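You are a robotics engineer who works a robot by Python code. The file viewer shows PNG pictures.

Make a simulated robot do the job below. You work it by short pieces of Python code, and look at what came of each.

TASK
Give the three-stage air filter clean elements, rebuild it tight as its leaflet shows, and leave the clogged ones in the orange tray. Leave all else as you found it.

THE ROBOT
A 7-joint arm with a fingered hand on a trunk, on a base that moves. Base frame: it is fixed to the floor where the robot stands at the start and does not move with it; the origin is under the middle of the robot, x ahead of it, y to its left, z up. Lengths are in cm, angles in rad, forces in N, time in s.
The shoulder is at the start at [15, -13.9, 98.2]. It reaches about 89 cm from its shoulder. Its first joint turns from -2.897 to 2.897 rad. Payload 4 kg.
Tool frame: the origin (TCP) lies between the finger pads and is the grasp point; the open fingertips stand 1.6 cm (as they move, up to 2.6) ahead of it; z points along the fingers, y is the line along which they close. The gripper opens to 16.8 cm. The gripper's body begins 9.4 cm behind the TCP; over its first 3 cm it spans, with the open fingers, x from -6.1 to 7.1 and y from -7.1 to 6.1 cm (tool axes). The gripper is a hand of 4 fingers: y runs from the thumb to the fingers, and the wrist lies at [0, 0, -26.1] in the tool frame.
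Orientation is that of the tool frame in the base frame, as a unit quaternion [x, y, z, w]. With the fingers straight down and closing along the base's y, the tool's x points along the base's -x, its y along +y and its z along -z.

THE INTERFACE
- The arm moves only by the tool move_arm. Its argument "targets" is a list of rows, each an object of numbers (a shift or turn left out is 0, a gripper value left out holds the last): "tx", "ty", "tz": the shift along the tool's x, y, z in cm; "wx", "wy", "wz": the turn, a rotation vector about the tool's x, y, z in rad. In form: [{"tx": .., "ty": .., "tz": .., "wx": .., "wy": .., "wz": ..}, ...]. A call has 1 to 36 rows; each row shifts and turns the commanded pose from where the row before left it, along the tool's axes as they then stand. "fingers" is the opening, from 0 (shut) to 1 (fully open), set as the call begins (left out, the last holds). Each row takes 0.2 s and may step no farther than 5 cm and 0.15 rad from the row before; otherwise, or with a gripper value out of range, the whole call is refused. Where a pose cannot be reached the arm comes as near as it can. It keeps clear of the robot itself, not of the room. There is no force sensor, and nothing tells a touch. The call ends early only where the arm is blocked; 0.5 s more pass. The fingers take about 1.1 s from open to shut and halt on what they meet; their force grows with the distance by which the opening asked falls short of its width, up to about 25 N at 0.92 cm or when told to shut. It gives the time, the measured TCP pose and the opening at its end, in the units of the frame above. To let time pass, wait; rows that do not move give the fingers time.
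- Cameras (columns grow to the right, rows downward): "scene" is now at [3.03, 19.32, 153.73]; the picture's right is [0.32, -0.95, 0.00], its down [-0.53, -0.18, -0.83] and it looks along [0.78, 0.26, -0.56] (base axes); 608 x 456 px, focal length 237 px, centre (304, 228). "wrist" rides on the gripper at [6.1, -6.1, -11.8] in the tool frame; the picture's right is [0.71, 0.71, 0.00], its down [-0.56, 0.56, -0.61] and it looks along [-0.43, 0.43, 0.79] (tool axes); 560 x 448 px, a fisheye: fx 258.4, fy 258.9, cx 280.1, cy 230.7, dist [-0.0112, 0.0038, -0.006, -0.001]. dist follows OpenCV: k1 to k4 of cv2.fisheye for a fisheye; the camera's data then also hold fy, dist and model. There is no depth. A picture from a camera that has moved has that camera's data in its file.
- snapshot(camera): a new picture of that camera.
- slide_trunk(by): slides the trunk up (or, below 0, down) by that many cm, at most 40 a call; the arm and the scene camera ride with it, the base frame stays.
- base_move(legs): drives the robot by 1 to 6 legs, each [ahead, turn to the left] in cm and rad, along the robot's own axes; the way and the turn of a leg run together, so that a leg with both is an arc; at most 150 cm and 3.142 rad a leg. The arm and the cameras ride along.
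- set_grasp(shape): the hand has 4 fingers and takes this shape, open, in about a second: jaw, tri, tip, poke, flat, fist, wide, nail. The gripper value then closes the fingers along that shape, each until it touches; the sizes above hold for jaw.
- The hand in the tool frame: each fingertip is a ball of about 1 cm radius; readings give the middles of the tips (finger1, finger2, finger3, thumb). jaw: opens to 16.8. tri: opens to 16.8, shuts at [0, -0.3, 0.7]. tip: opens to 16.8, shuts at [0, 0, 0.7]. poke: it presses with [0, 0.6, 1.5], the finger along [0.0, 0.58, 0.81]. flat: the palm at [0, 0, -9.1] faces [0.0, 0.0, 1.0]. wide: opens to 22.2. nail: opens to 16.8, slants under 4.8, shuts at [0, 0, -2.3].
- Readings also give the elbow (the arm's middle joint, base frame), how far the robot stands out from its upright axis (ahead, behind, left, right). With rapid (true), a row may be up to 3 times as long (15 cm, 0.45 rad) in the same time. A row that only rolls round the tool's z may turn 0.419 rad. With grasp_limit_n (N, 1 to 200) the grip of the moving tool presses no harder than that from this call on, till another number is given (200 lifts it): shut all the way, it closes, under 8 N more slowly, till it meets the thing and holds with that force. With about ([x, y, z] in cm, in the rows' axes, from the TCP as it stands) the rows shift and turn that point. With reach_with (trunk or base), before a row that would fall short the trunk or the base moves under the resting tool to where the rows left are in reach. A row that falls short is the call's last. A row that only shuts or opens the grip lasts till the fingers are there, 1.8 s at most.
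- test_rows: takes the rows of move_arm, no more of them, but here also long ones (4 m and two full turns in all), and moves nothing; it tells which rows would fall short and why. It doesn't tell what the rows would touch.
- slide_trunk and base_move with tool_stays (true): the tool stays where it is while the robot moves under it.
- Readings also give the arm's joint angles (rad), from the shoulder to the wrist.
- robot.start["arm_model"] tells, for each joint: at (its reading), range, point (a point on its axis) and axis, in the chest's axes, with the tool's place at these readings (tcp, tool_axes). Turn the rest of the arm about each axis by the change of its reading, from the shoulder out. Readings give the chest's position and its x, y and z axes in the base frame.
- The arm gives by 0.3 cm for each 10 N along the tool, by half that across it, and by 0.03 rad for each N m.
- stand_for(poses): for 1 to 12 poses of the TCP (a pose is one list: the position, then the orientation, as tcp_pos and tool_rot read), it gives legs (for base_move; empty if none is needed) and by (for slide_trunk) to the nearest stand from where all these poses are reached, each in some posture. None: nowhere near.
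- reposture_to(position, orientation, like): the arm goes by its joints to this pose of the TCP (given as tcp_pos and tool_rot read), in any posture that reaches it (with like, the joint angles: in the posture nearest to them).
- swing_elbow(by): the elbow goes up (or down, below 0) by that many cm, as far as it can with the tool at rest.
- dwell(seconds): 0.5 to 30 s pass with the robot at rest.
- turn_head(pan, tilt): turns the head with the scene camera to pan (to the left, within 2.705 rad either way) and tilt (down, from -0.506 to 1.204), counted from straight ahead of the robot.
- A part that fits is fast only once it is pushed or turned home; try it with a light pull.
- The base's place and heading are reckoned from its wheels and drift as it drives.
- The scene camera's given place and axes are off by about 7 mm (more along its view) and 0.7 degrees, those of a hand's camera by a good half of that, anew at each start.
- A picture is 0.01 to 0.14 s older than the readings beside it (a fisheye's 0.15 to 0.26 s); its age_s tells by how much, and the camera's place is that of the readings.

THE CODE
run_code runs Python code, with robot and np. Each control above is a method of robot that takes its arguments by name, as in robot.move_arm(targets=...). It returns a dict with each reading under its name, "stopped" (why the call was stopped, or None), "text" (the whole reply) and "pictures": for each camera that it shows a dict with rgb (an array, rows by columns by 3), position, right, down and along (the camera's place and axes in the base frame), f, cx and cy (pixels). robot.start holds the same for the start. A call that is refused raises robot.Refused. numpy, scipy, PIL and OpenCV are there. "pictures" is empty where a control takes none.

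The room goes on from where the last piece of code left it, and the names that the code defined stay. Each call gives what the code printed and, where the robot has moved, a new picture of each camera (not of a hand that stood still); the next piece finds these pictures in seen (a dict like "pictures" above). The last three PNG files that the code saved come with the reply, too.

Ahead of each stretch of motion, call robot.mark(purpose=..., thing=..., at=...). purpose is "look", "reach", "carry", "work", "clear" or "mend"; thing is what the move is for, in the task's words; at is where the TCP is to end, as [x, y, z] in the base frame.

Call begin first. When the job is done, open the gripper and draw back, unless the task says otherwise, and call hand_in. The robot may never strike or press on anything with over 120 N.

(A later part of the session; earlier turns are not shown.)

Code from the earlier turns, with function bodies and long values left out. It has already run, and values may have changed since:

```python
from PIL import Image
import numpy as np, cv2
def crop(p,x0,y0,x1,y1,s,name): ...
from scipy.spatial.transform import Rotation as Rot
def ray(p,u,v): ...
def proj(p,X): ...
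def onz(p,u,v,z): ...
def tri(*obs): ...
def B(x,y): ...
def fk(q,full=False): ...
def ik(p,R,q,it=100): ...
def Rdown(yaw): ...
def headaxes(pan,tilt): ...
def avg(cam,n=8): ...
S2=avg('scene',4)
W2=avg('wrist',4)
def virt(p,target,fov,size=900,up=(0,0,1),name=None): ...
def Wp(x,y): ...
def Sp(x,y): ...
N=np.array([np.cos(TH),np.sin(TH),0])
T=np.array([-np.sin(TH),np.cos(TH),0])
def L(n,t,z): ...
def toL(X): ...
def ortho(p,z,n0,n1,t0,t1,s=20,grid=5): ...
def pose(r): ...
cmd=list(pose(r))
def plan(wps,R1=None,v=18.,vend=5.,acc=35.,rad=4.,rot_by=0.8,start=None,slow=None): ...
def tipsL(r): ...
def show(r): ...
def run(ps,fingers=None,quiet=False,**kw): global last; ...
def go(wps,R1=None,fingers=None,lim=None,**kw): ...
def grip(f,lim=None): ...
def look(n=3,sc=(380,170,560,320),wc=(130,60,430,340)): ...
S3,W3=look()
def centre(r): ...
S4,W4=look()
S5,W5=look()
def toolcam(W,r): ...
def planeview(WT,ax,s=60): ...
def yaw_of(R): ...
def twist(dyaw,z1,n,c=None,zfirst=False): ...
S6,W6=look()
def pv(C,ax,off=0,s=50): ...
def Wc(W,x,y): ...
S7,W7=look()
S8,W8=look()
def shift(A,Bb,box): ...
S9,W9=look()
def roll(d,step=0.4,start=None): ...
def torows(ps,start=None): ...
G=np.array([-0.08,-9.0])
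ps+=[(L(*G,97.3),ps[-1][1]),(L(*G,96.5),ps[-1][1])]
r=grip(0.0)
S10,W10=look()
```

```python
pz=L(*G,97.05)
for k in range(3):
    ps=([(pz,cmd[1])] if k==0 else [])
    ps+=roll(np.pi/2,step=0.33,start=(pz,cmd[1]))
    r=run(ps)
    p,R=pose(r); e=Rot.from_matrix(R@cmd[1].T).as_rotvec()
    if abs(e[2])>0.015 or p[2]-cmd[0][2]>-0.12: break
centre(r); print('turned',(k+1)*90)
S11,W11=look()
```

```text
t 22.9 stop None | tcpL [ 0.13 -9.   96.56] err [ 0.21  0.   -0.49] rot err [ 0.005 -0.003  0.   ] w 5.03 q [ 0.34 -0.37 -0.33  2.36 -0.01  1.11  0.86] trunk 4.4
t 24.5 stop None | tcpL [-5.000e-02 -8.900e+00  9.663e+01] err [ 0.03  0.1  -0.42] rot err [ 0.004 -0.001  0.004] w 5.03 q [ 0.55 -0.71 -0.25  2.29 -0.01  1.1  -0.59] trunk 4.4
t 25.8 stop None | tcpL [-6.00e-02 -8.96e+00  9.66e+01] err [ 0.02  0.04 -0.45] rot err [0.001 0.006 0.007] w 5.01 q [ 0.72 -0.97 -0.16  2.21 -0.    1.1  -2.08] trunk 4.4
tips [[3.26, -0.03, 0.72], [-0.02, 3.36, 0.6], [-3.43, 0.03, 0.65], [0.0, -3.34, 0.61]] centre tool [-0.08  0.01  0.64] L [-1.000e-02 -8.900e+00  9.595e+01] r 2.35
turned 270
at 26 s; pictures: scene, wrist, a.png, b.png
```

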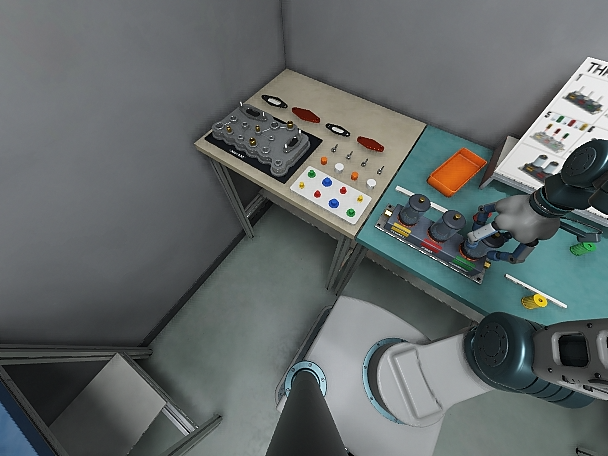

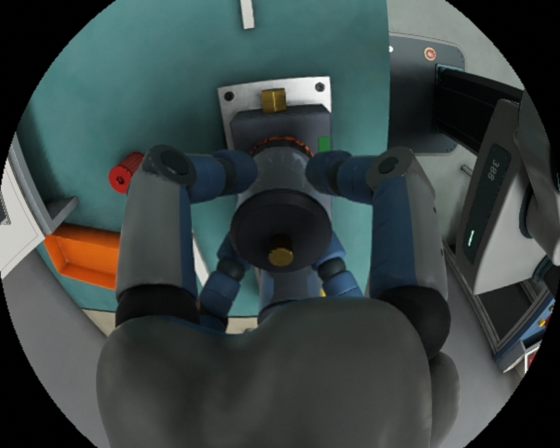

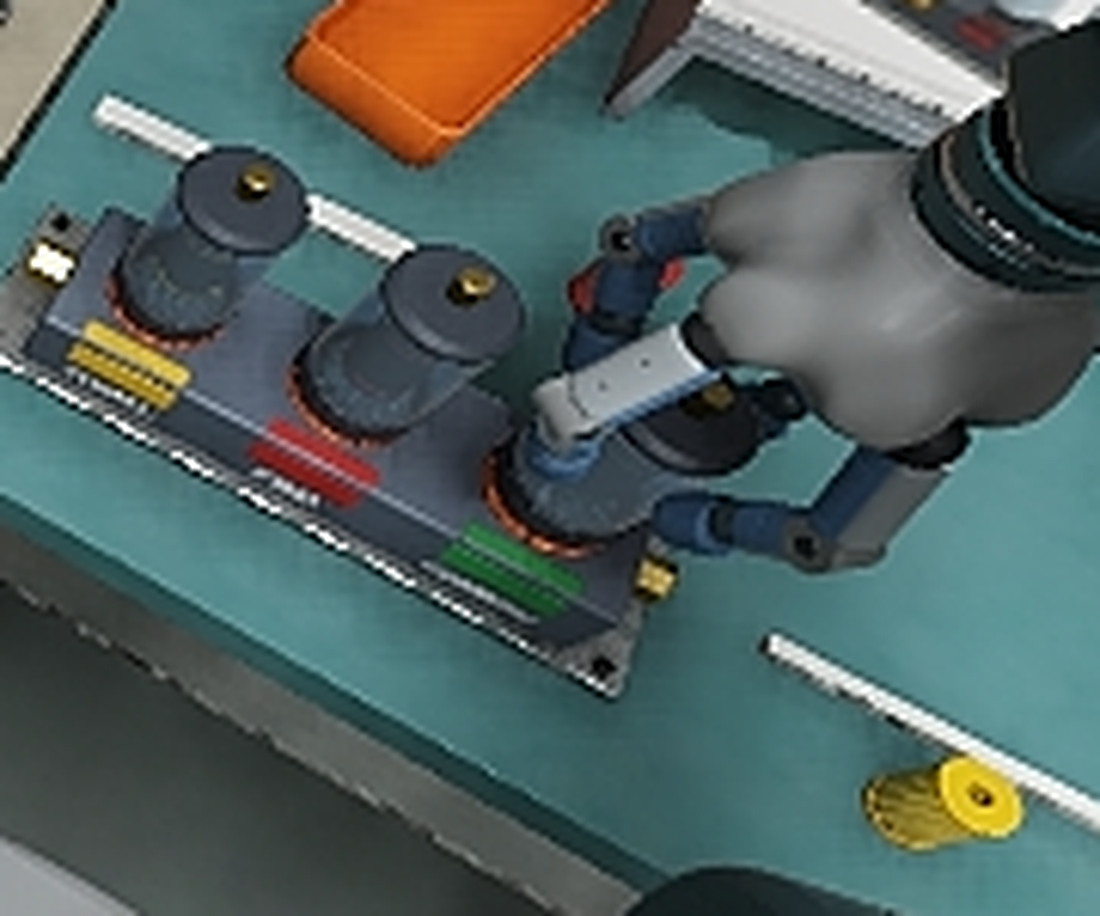

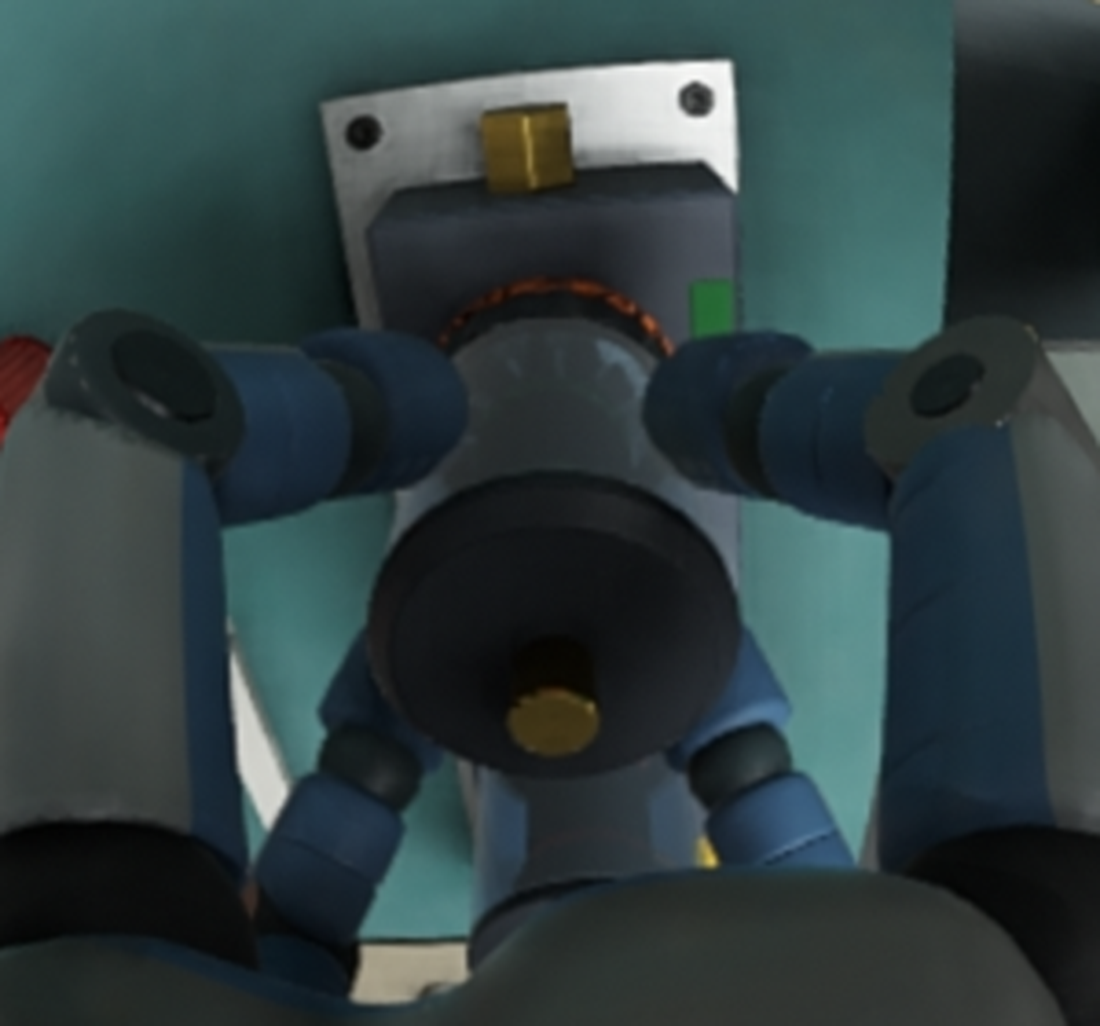

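```python
S11b=avg('scene',12)
def cr(S,box,s): return np.array(Image.fromarray(S['rgb']).crop(box).resize(((box[2]-box[0])*s,(box[3]-box[1])*s),Image.BICUBIC))
def gam(a,g=0.7): return np.clip(255*(a/255.)**g,0,255).astype(np.uint8)
box=(452,222,510,266)
ims=[gam(cr(S,box,12)) for S in (S3,S9,S10,S11b)]
for im in ims:
    for x in range(0,im.shape[1],60):
        for y in range(0,im.shape[0],60): cv2.drawMarker(im,(x,y),(255,255,0),cv2.MARKER_CROSS,5,1)
Image.fromarray(np.vstack([np.hstack(ims[:2]),np.hstack(ims[2:])])).save('a.png')
box=(225,120,335,280)
ims=[gam(cr(W,box,6),0.6) for W in (W10,W11)]
Image.fromarray(np.hstack(ims)).save('b.png')
print(proj(S4,L(0,-9,97.6))-proj(S4,L(0,-9,97.5)))
```

```text
[ 0.28978558 -0.17160232]
at 26 s; pictures: a.png, b.png
```

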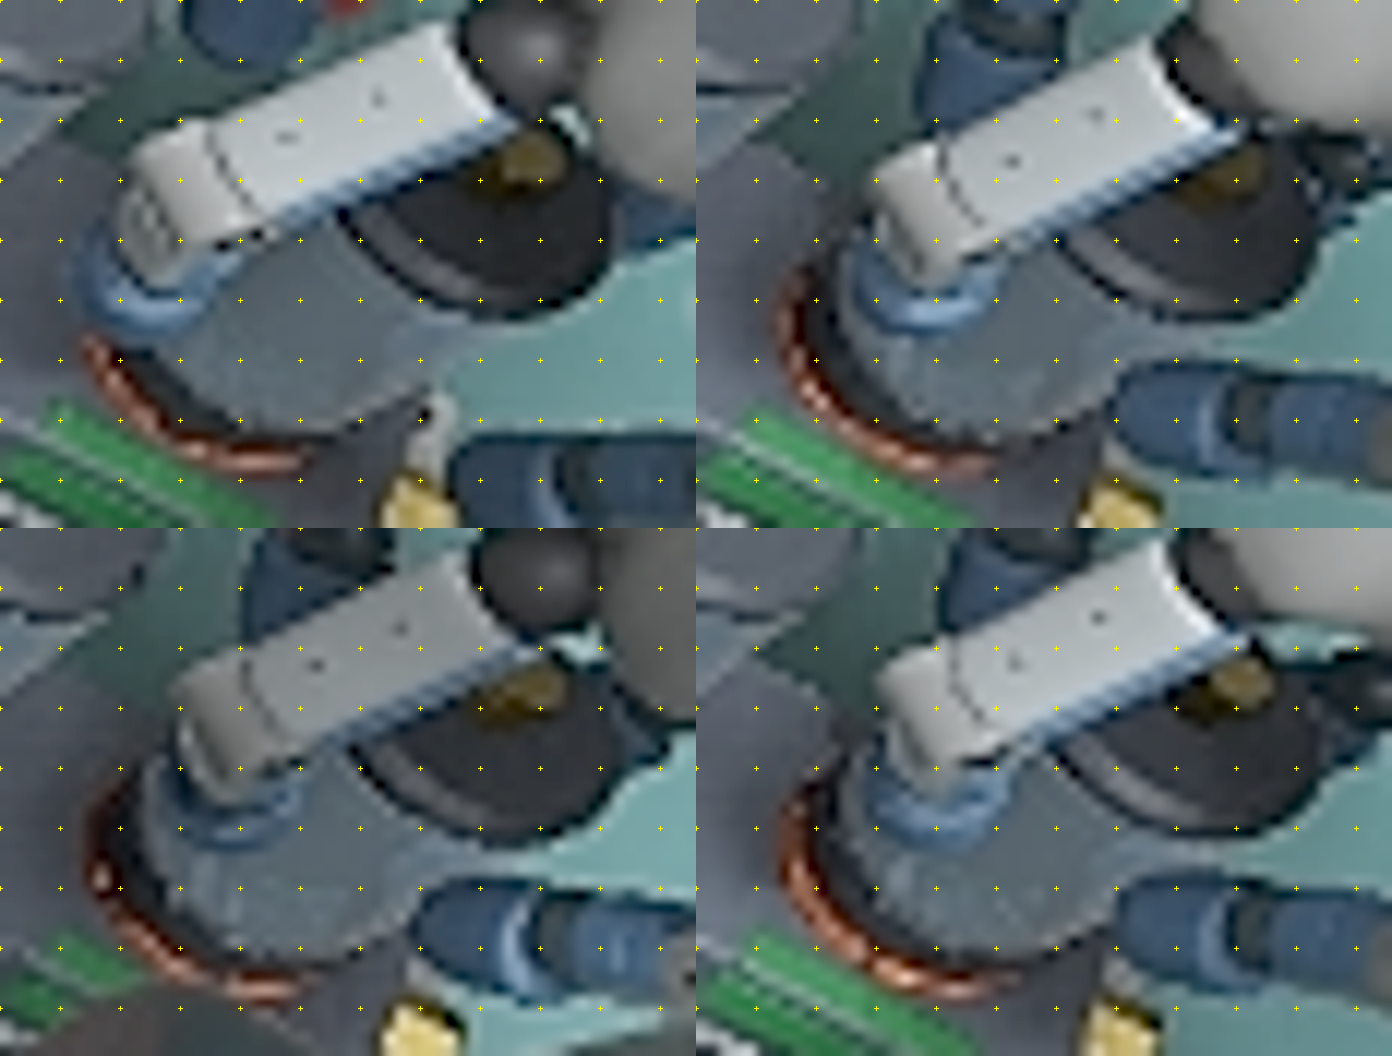

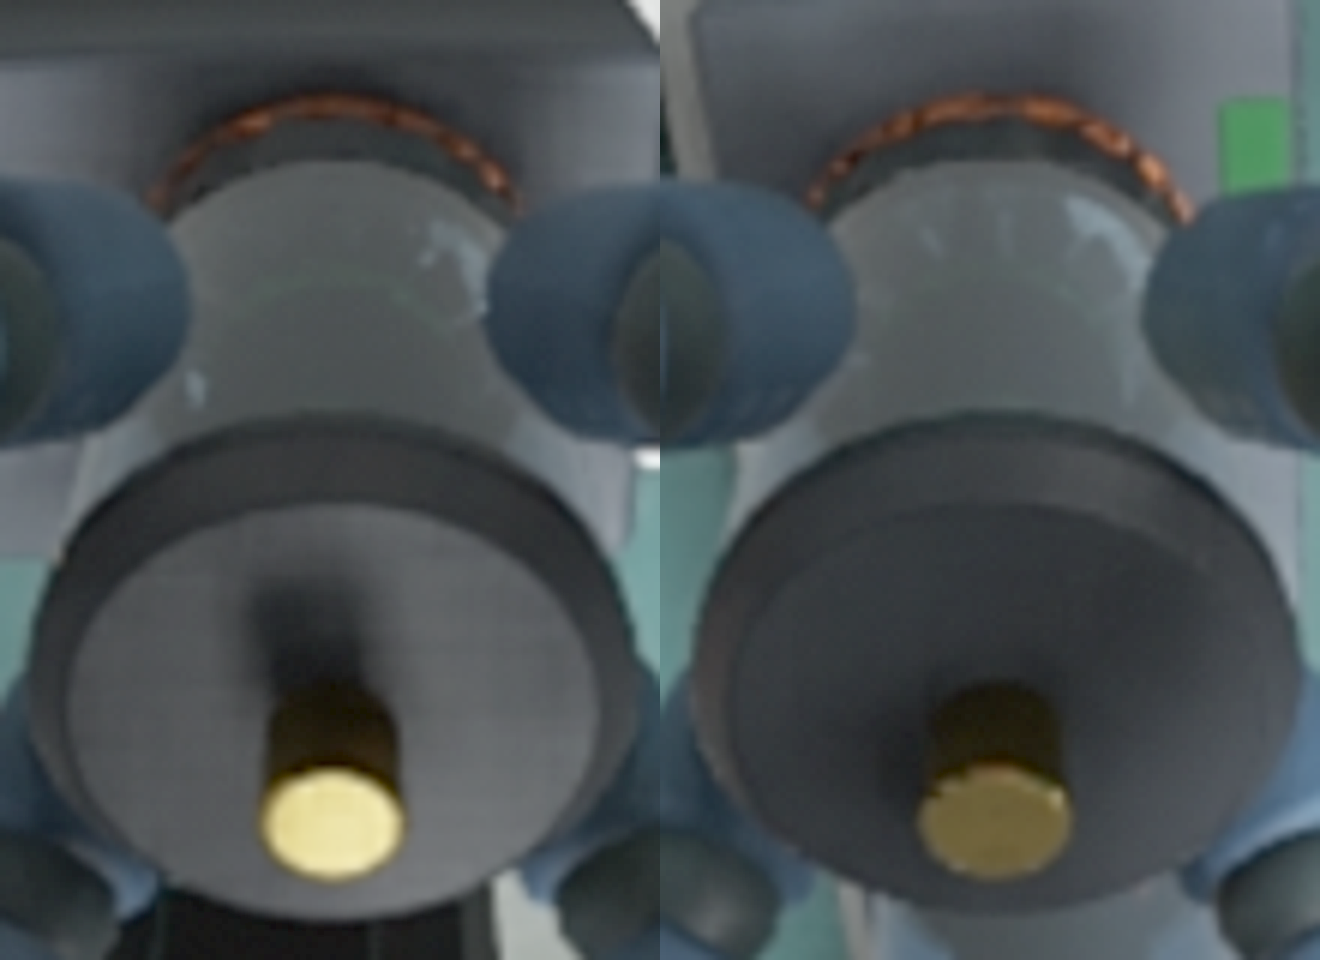

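```python
G=np.array([-0.12,-9.02])
r=run(roll(0.5,step=0.3))
ps=[(L(*G,96.6),cmd[1]),(L(*G,96.6),cmd[1]),(L(*G,97.4),cmd[1]),(L(*G,98.3),cmd[1])]
ps+=roll(-1.0-1.5*np.pi,start=ps[-1])
ps+=[(L(*G,97.4),ps[-1][1]),(L(*G,96.75),ps[-1][1])]
t=robot.test_rows(targets=torows(ps))['text']; print(t)
assert t.startswith('every')
r=run(ps,0.38)
r=grip(0.0); centre(r)
pz=L(*G,97.4); tot=np.degrees(1.62+1.5*np.pi+0.5)
for k in range(4):
    ps=([(pz,cmd[1])] if k==0 else [])
    ps+=roll(1.428,step=0.36,start=(pz,cmd[1]))
    r=run(ps); tot+=np.degrees(1.428)
    p,R=pose(r); e=Rot.from_matrix(R@cmd[1].T).as_rotvec()
    if abs(e[2])>0.02 or p[2]-cmd[0][2]>-0.12: break
centre(r); print('turned in all',tot)
S12,W12=look(6)
```

```text
t 26.6 stop None | tcpL [-6.000e-02 -8.980e+00  9.662e+01] err [ 0.02  0.02 -0.43] rot err [-0.003  0.001  0.002] w 5.01 q [ 0.77 -1.03 -0.15  2.19  0.    1.1  -2.57] trunk 4.4
every row is in reach
fingertips at the last pose, as now bent (base frame): [[63.3, 13.0, 96.1], [58.7, 13.4, 96.2], [59.2, 18.2, 96.2], [63.9, 17.6, 96.2]]
t 31.1 stop None | tcpL [ 8.000e-02 -9.050e+00  9.687e+01] err [ 0.2  -0.03  0.12] rot err [ 0.004 -0.002  0.001] w 6.3 q [-0.    0.23 -0.35  2.37 -0.01  1.12  2.67] trunk 4.4
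t 32.2 stop None | tcpL [ 0.1  -9.1  96.87] err [ 0.22 -0.08  0.12] rot err [ 0.003 -0.003  0.006] w 4.87 q [-0.    0.23 -0.35  2.37 -0.01  1.12  2.66] trunk 4.4
tips [[3.16, -0.01, 0.63], [-0.08, 3.3, 0.59], [-3.42, -0.05, 0.59], [-0.02, -3.31, 0.58]] centre tool [-0.13 -0.01  0.6 ] L [ 7.000e-02 -8.970e+00  9.627e+01] r 2.3
t 33.7 stop None | tcpL [-1.000e-02 -8.810e+00  9.688e+01] err [ 0.11  0.21 -0.52] rot err [ 0.     0.004 -0.001] w 4.88 q [ 0.22 -0.18 -0.35  2.36  0.    1.13  1.42] trunk 4.4
t 34.9 stop None | tcpL [-4.00e-02 -8.93e+00  9.69e+01] err [ 0.08  0.09 -0.5 ] rot err [0.001 0.003 0.008] w 4.88 q [ 0.45 -0.56 -0.3   2.32 -0.    1.12  0.14] trunk 4.4
t 36.0 stop None | tcpL [-0.18 -8.92 96.89] err [-0.06  0.1  -0.51] rot err [-0.001  0.002  0.005] w 4.88 q [ 0.63 -0.84 -0.22  2.25  0.    1.11 -1.19] trunk 4.4
t 37.7 stop None | tcpL [-0.   -8.98 97.01] err [ 0.12  0.04 -0.39] rot err [ 0.003 -0.001 -0.   ] w 4.88 q [ 0.77 -1.03 -0.15  2.18 -0.    1.11 -2.56] trunk 4.4
tips [[3.14, -0.05, 0.65], [-0.08, 3.3, 0.59], [-3.42, -0.05, 0.59], [-0.02, -3.31, 0.58]] centre tool [-0.14 -0.01  0.6 ] L [ 4.000e-02 -8.840e+00  9.641e+01] r 2.29
turned in all 718.7405451464608
at 38 s; pictures: scene, wrist, a.png, b.png
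```

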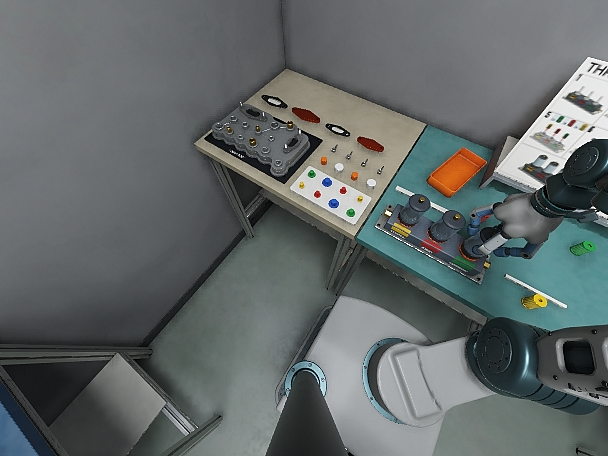

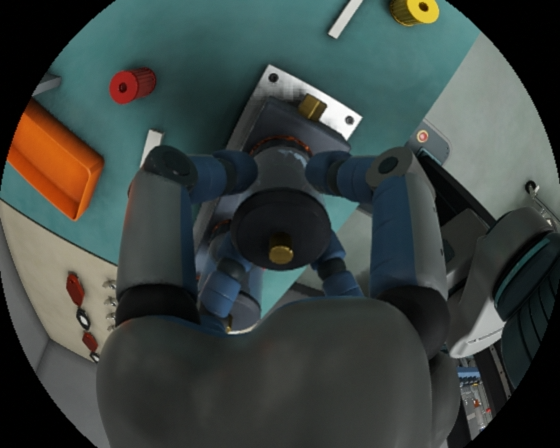

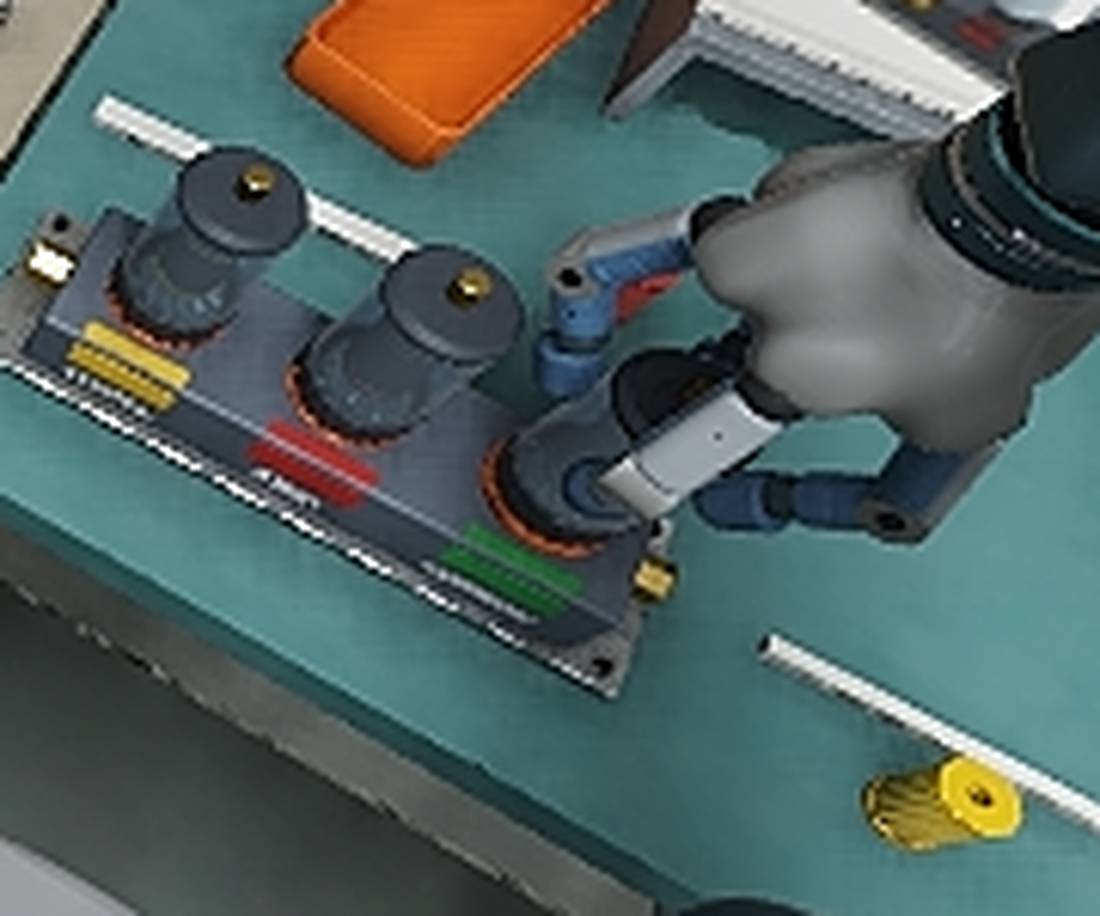

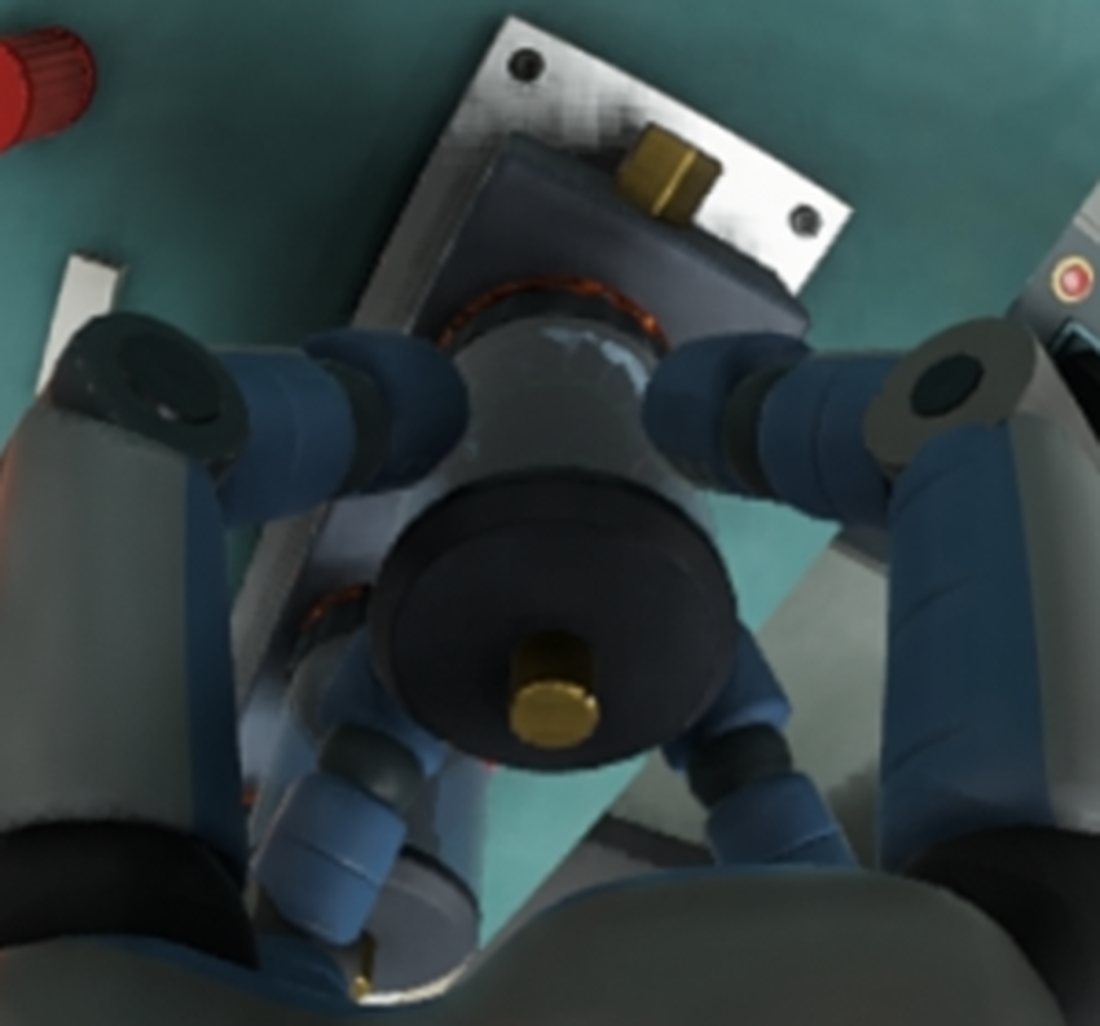

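```python
box=(452,218,510,266)
ims=[gam(cr(S,box,12),0.6) for S in (S6,S12)]
for im in ims:
    for x in range(0,im.shape[1],60):
        for y in range(0,im.shape[0],60): cv2.drawMarker(im,(x,y),(255,255,0),cv2.MARKER_CROSS,5,1)
g=[cv2.cvtColor(gam(cr(S,box,12),0.6),cv2.COLOR_RGB2GRAY) for S in (S6,S12)]
Image.fromarray(np.vstack([np.hstack(ims),np.hstack([np.dstack([g[0],g[1],g[1]]),gam(cr(S2,box,12),0.6)])])).save('a.png')
from scipy.optimize import least_squares
from scipy.ndimage import map_coordinates,gaussian_filter
def circ(c,rad,n=90,a0=0,a1=2*np.pi):
    a=np.linspace(a0,a1,n); return np.asarray(c)+rad*(np.cos(a)[:,None]*N+np.sin(a)[:,None]*T)
def overlay(C,curves,box,s,g=0.6):
    im=gam(cr(C,box,s),g).copy()
    for X in curves:
        for u,v in proj(C,X): cv2.circle(im,(int(round((u+.5-box[0])*s)),int(round((v+.5-box[1])*s))),1,(0,255,255),-1)
    return im
cs=lambda z:[circ(L(-0.05,-8.97,z),2.2),circ(L(-0.05,-8.97,z+1.25),0.6,30),circ(L(-0.05,-8.97,z-0.45),2.65),circ(L(-0.05,-8.97,88.5),2.9)]
Image.fromarray(np.hstack([overlay(W,cs(98.0),(225,125,340,280),4) for W in (W3,W10,W12)])).save('b.png')
```

```text
at 38 s; pictures: a.png, b.png
```

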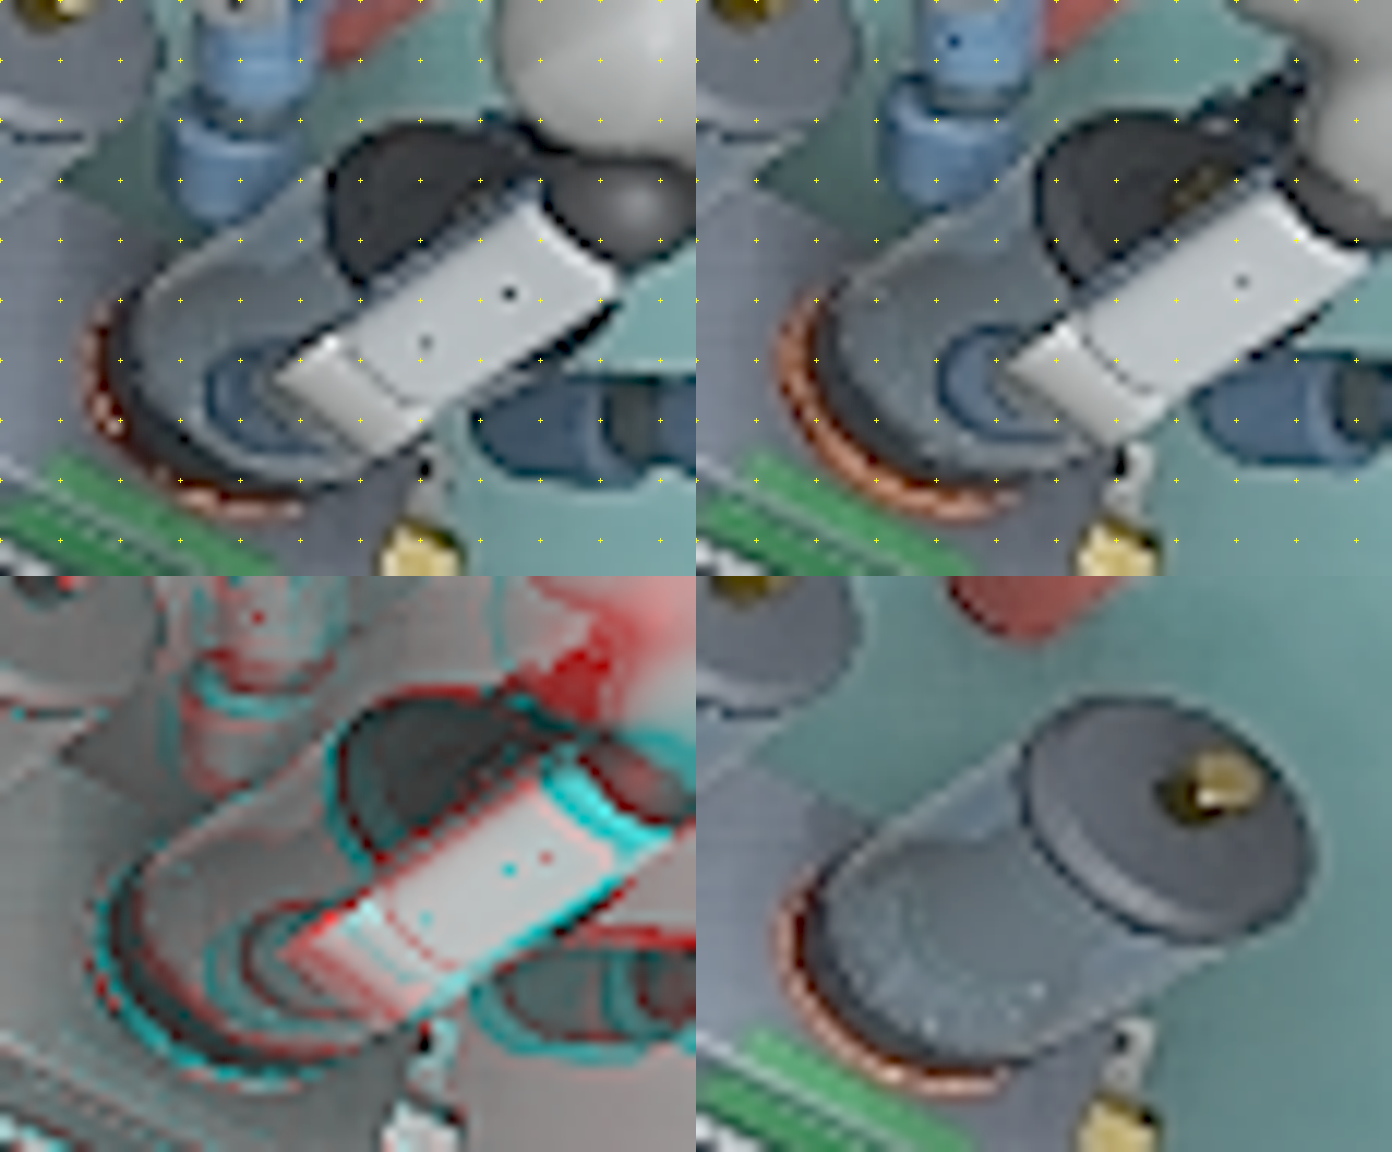

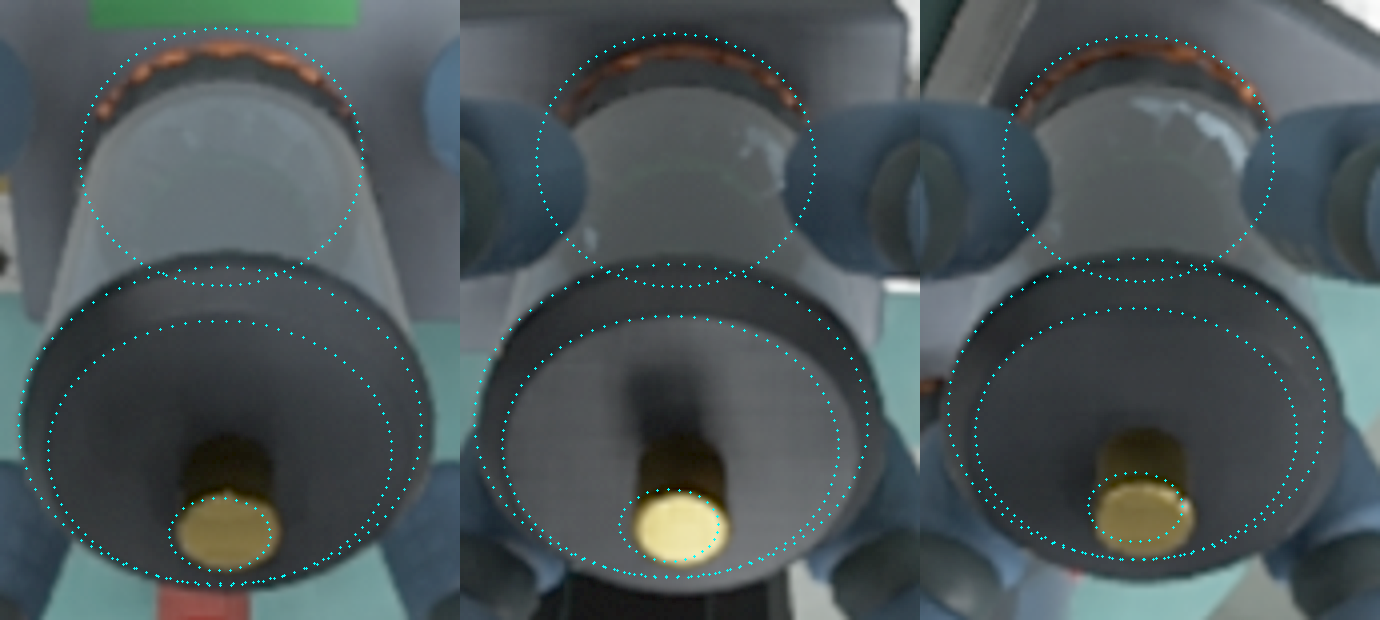

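```python
def rewind(C,zrel,zup,zgrip,d,op=0.38):
    ps=[(L(*C,zrel),cmd[1]),(L(*C,zrel),cmd[1]),(L(*C,(zrel+zup)/2),cmd[1]),(L(*C,zup),cmd[1])]
    ps+=roll(d,start=ps[-1])
    ps+=[(L(*C,(zup+zgrip)/2),ps[-1][1]),(L(*C,zgrip),ps[-1][1])]
    t=robot.test_rows(targets=torows(ps))['text']
    assert t.startswith('every'),t
    run(ps,op,quiet=True)
    r=grip(0.0); return r
G=np.array([-0.1,-9.02]); STROKE=1.0+1.5*np.pi
r=rewind(G,97.0,98.4,96.85,-STROKE); centre(r)
pz=L(*G,97.65)
for k in range(4):
    ps=([(pz,cmd[1])] if k==0 else [])
    ps+=roll(STROKE/4,step=0.36,start=(pz,cmd[1]))
    r=run(ps); tot+=np.degrees(STROKE/4)
    p,R=pose(r); e=Rot.from_matrix(R@cmd[1].T).as_rotvec()
    if abs(e[2])>0.02 or p[2]-cmd[0][2]>-0.12: break
centre(r); print('turned in all',tot)
S13,W13=look(6)
```

```text
t 43.9 stop None | tcpL [-1.000e-02 -9.060e+00  9.702e+01] err [ 0.09 -0.04  0.17] rot err [ 0.001 -0.001  0.001] w 5.05 q [ 0.01  0.21 -0.35  2.37 -0.01  1.12  2.68] trunk 4.4
tips [[3.21, -0.02, 0.69], [-0.01, 3.22, 0.57], [-3.43, -0.05, 0.62], [-0.02, -3.28, 0.46]] centre tool [-0.11 -0.03  0.58] L [-2.000e-02 -8.940e+00  9.644e+01] r 2.29
t 45.5 stop None | tcpL [-1.000e-02 -9.100e+00  9.773e+01] err [ 0.09 -0.08  0.08] rot err [-0.002 -0.002 -0.001] w 5.06 q [ 0.23 -0.2  -0.36  2.34  0.    1.16  1.42] trunk 4.4
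tips [[3.21, -0.02, 0.69], [-0.01, 3.22, 0.57], [-3.43, -0.05, 0.62], [-0.02, -3.28, 0.46]] centre tool [-0.11 -0.03  0.58] L [-0.12 -9.09 97.14] r 2.29
turned in all 800.5644900247314
at 46 s; pictures: scene, wrist, a.png, b.png
```

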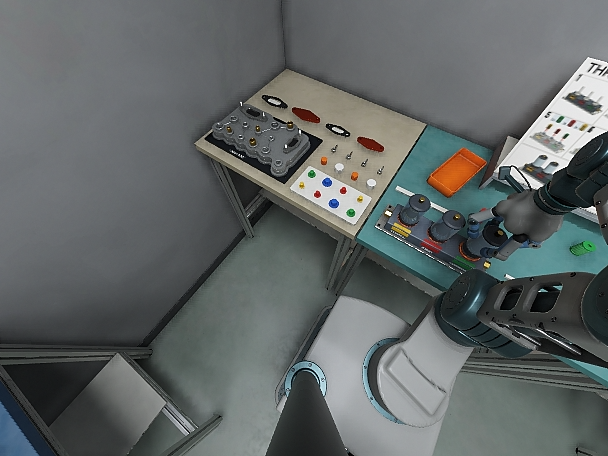

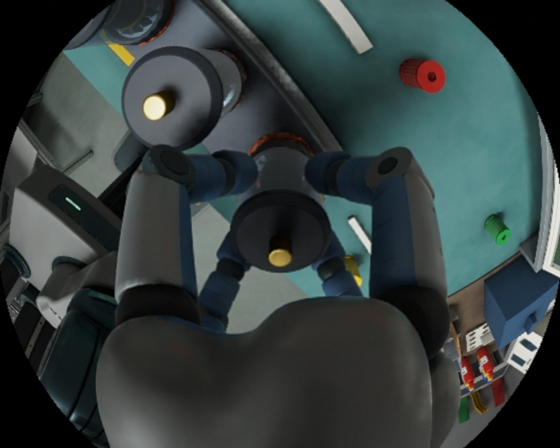

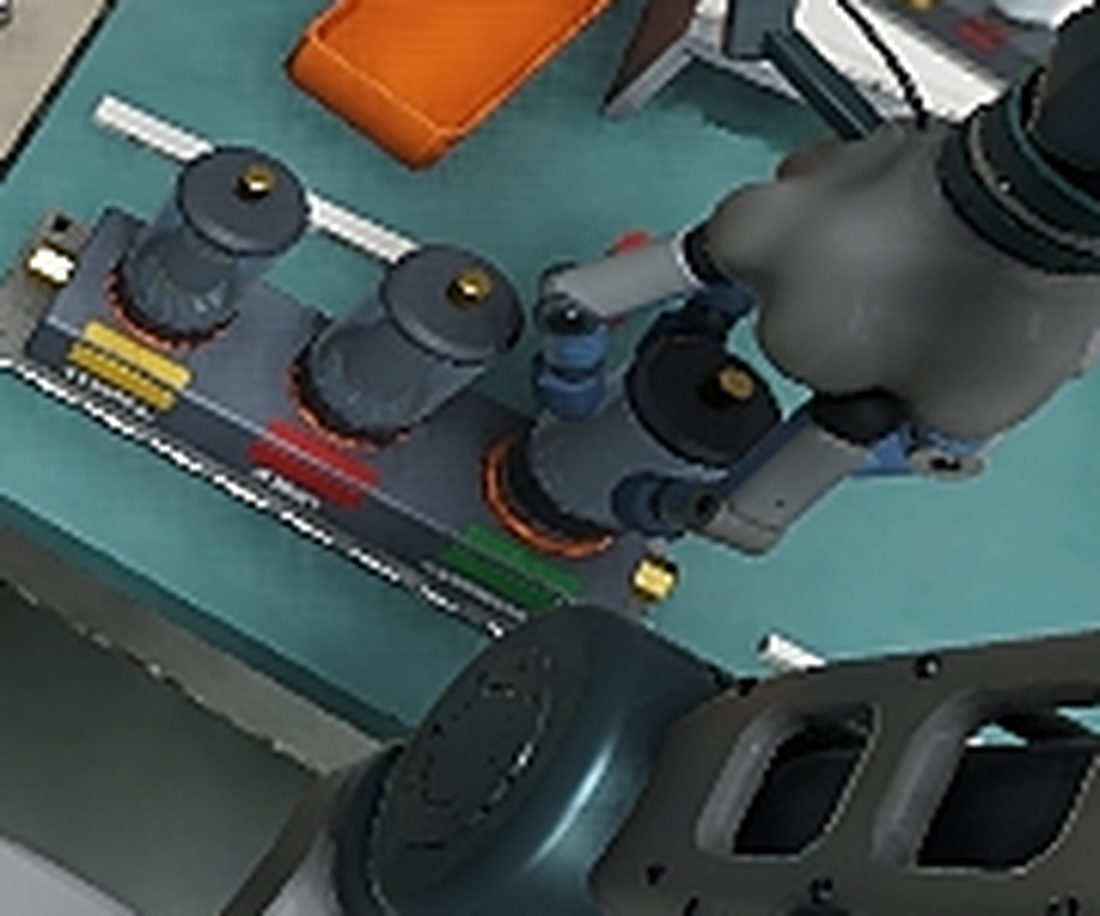

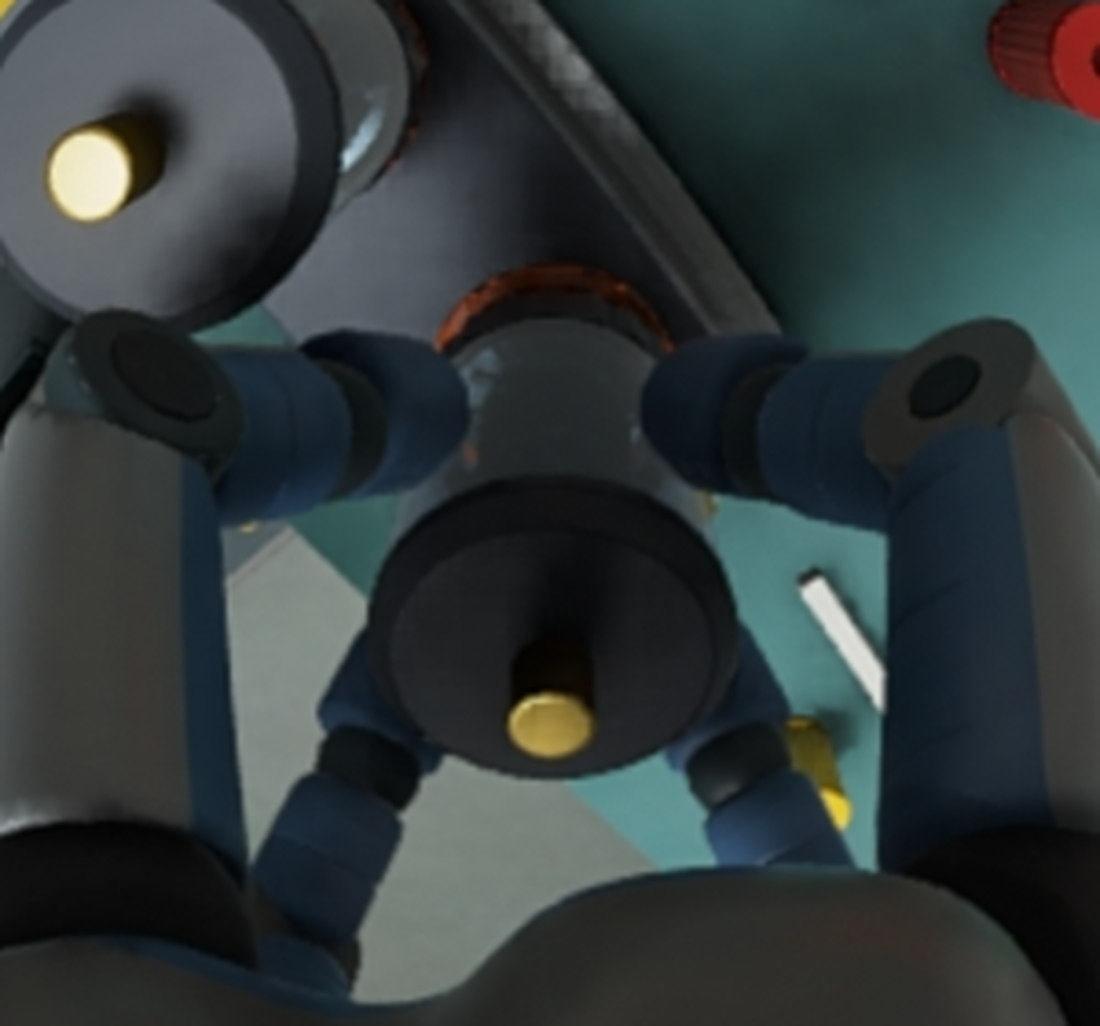

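```python
def blob(W,u,v,rad=5,dark=True):
    g=W['rgb'].astype(float).mean(2)
    for _ in range(4):
        x0,y0=int(round(u)),int(round(v)); sub=g[y0-rad-1:y0+rad+2,x0-rad-1:x0+rad+2]
        yy,xx=np.mgrid[y0-rad-1:y0+rad+2,x0-rad-1:x0+rad+2]; m=(xx-u)**2+(yy-v)**2<=rad**2
        ring=np.median(sub[((xx-u)**2+(yy-v)**2>(rad-1.2)**2)&m]); lo=np.percentile(sub[m],15)
        w=np.clip((ring-sub)/(ring-lo+1e-6)-0.25,0,0.6)*m
        u,v=(w*xx).sum()/w.sum(),(w*yy).sum()/w.sum()
    return u,v
views={'W2':W2,'W3':W3,'W8':W8,'W10':W10,'W12':W12,'W6':W6,'W13':W13}
pts0={'sF':L(-3.8,-15.13,84.8),'sB':L(3.85,-15.13,84.8),'sBL':L(3.85,15.0,84.8),'sFL':L(-3.8,15.0,84.8),'yel':L(-2.31,-27.8,88.25),'red':L(15.84,-9.7,88.28),'grn':L(20.9,-35.8,88.3)}
tiles=[]
for vn,W in views.items():
    row=[]
    for pn,X in pts0.items():
        u,v=proj(W,X); x,y=int(round(u)),int(round(v))
        t=np.zeros((168,168,3),np.uint8)
        if 14<=x<546 and 0<=y<434:
            t=gam(np.array(Image.fromarray(W['rgb']).crop((x-14,y-14,x+14,y+14)).resize((168,168),Image.BICUBIC))).copy()
            cv2.drawMarker(t,(int((u-x+14.5)*6),int((v-y+14.5)*6)),(0,255,255),cv2.MARKER_CROSS,7,1)
        cv2.putText(t,vn+' '+pn,(2,12),0,0.45,(255,0,255),1); row.append(t)
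    tiles.append(np.hstack(row))
Image.fromarray(np.vstack(tiles)).save('a.png')
```

```text
at 46 s; pictures: a.png
```

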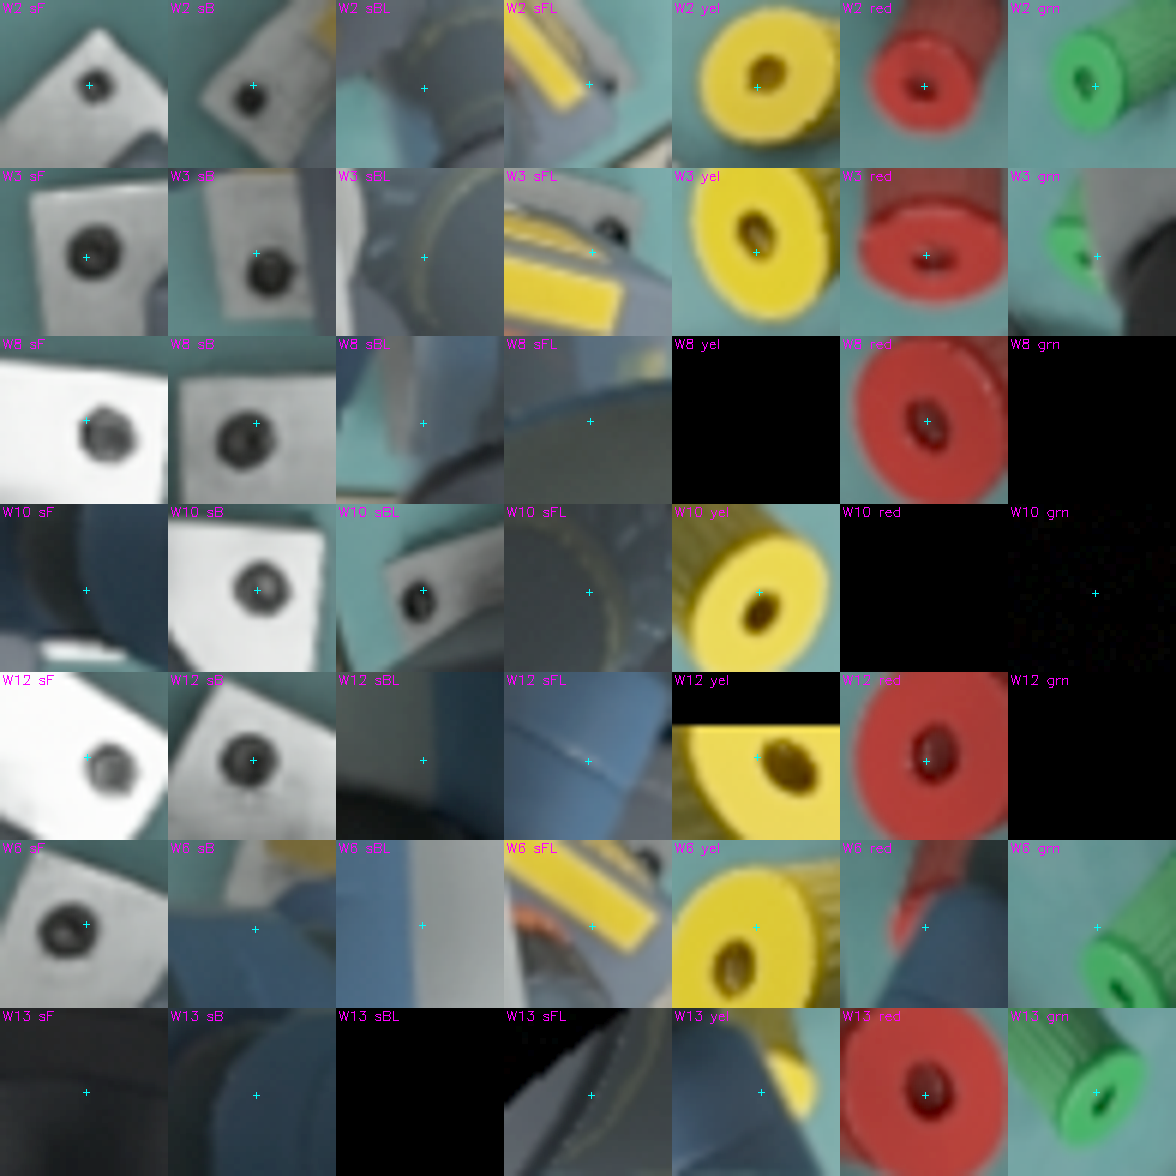

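```python
picks={'W2':{'sF':(96,86),'sB':(250,100),'yel':(768,74),'red':(922,87),'grn':(1085,84)},
'W3':{'sF':(94,252),'sB':(269,273),'yel':(757,238),'red':(933,259),'sFL':(611,233)},
'W8':{'sF':(108,435),'sB':(245,440),'red':(928,426)},
'W10':{'sB':(262,588),'sBL':(419,602),'yel':(761,613)},
'W12':{'sF':(111,770),'sB':(248,760),'yel':(790,767),'red':(935,753)},
'W6':{'sF':(68,932),'yel':(734,968),'grn':(1122,993)},
'W13':{'red':(930,1092),'grn':(1103,1100)}}
obs=[]
for i,(vn,W) in enumerate(views.items()):
    for j,(pn,X) in enumerate(pts0.items()):
        if pn in picks[vn]:
            u,v=proj(W,X); x,y=int(round(u)),int(round(v)); a,b=picks[vn][pn]
            obs.append((vn,pn,x-14+(a-168*j)/6-0.5,y-14+(b-168*i)/6-0.5))
sobs=[('sF',*Sp(594,747)[1:]),('sBL',*Sp(150,383)[1:]),('sFL',*Sp(94,472)[1:]),('yel',*Sp(902,852)[1:]),('red',*Sp(632,420)[1:]),('grn',*Sp(1145,572)[1:])]
def corr(C,x,wx=None):
    A=np.stack([C['right'],C['down'],C['along']],1); d=dict(C)
    pos=C['position']+A@x[:3]; A2=A@Rot.from_rotvec(x[3:6]).as_matrix()
    if wx is not None:
        tcp=C['position']+A@np.array([0,0.4,14.6])  # about the TCP
        Q=Rot.from_rotvec(wx[3:6]).as_matrix(); pos=tcp+Q@(pos-tcp)+wx[:3]; A2=Q@A2
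    d['position']=pos; d['right'],d['down'],d['along']=A2.T; return d
pn_=list(pts0); vn_=list(views)
def resid(x):
    xw,xs=x[:6],x[6:12]; Xs=x[12:12+3*len(pn_)].reshape(-1,3); V=x[12+3*len(pn_):].reshape(-1,6); out=[]
    for vn,pn,u,v in obs: out+=list((proj(corr(views[vn],xw,V[vn_.index(vn)]),Xs[pn_.index(pn)])-[u,v])/0.35)
    for pn,u,v in sobs: out+=list((proj(corr(S2,xs),Xs[pn_.index(pn)])-[u,v])/0.5)
    out+=list(xw/[.25,.25,.25,.005,.005,.005])+list(xs/[.5,.5,.8,.009,.009,.009])
    for vn,vv in zip(vn_,V): out+=list(vv/[.05,.05,.05,.002,.002,0.05 if vn in('W6','W13','W12') else .002])
    out+=list((Xs[1:4,2]-Xs[0,2])/0.03)+list((Xs[5:7,2]-Xs[4,2])/0.05)
    return np.array(out)
x0=np.r_[np.zeros(12),np.array(list(pts0.values())).ravel(),np.zeros(6*len(vn_))]
sol=least_squares(resid,x0); sd=np.sqrt(np.diag(np.linalg.inv(sol.jac.T@sol.jac)))
XW,XS=sol.x[:6],sol.x[6:12]; print(XW.round(4),XS.round(4),'chi',np.sqrt((sol.fun**2).mean()))
PTS={}
for k,pn in enumerate(pn_): PTS[pn]=sol.x[12+3*k:15+3*k]; print(pn,toL(PTS[pn]),sd[12+3*k:15+3*k].round(2))
VW=dict(zip(vn_,sol.x[12+3*len(pn_):].reshape(-1,6)))
cw=lambda W,n=None: corr(W,XW,VW[n] if n else None); cs_=lambda S: corr(S,XS)
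np.set_printoptions(suppress=True)
ye=toL(PTS['yel']); re_=toL(PTS['red'])
def elc(e,zb,rr=1.5): return [circ(L(e[0],e[1],e[2]),rr,40),circ(L(e[0],e[1],zb),rr,40)]
ims=[]
for W,n,e in ((W3,'W3',ye),(W6,'W6',ye),(W10,'W10',ye),(W8,'W8',re_),(W12,'W12',re_),(W13,'W13',re_)):
    u,v=proj(cw(W,n),L(e[0],e[1],86.3)).round().astype(int); ims.append(overlay(cw(W,n),elc(e,84.4),(u-32,v-32,u+32,v+32),7,0.7))
Image.fromarray(np.vstack([np.hstack(ims[:3]),np.hstack(ims[3:])])).save('a.png')
```

```text
[-0.1114  0.1231  0.0193  0.0033  0.0019 -0.0016] [-0.0157  0.1862  0.5434  0.0026  0.0031  0.0059] chi 0.5884010752841289
sF [ -3.96 -15.05  85.32] [0.04 0.06 0.3 ]
sB [  4.03 -14.96  85.32] [0.05 0.05 0.3 ]
sBL [ 3.68 14.87 85.32] [0.14 0.19 0.3 ]
sFL [-4.39 14.84 85.32] [0.14 0.17 0.3 ]
yel [ -2.58 -27.8   88.41] [0.09 0.12 0.29]
red [15.81 -9.66 88.39] [0.11 0.08 0.29]
grn [ 21.12 -36.04  88.45] [0.22 0.17 0.29]
at 46 s; pictures: a.png
```

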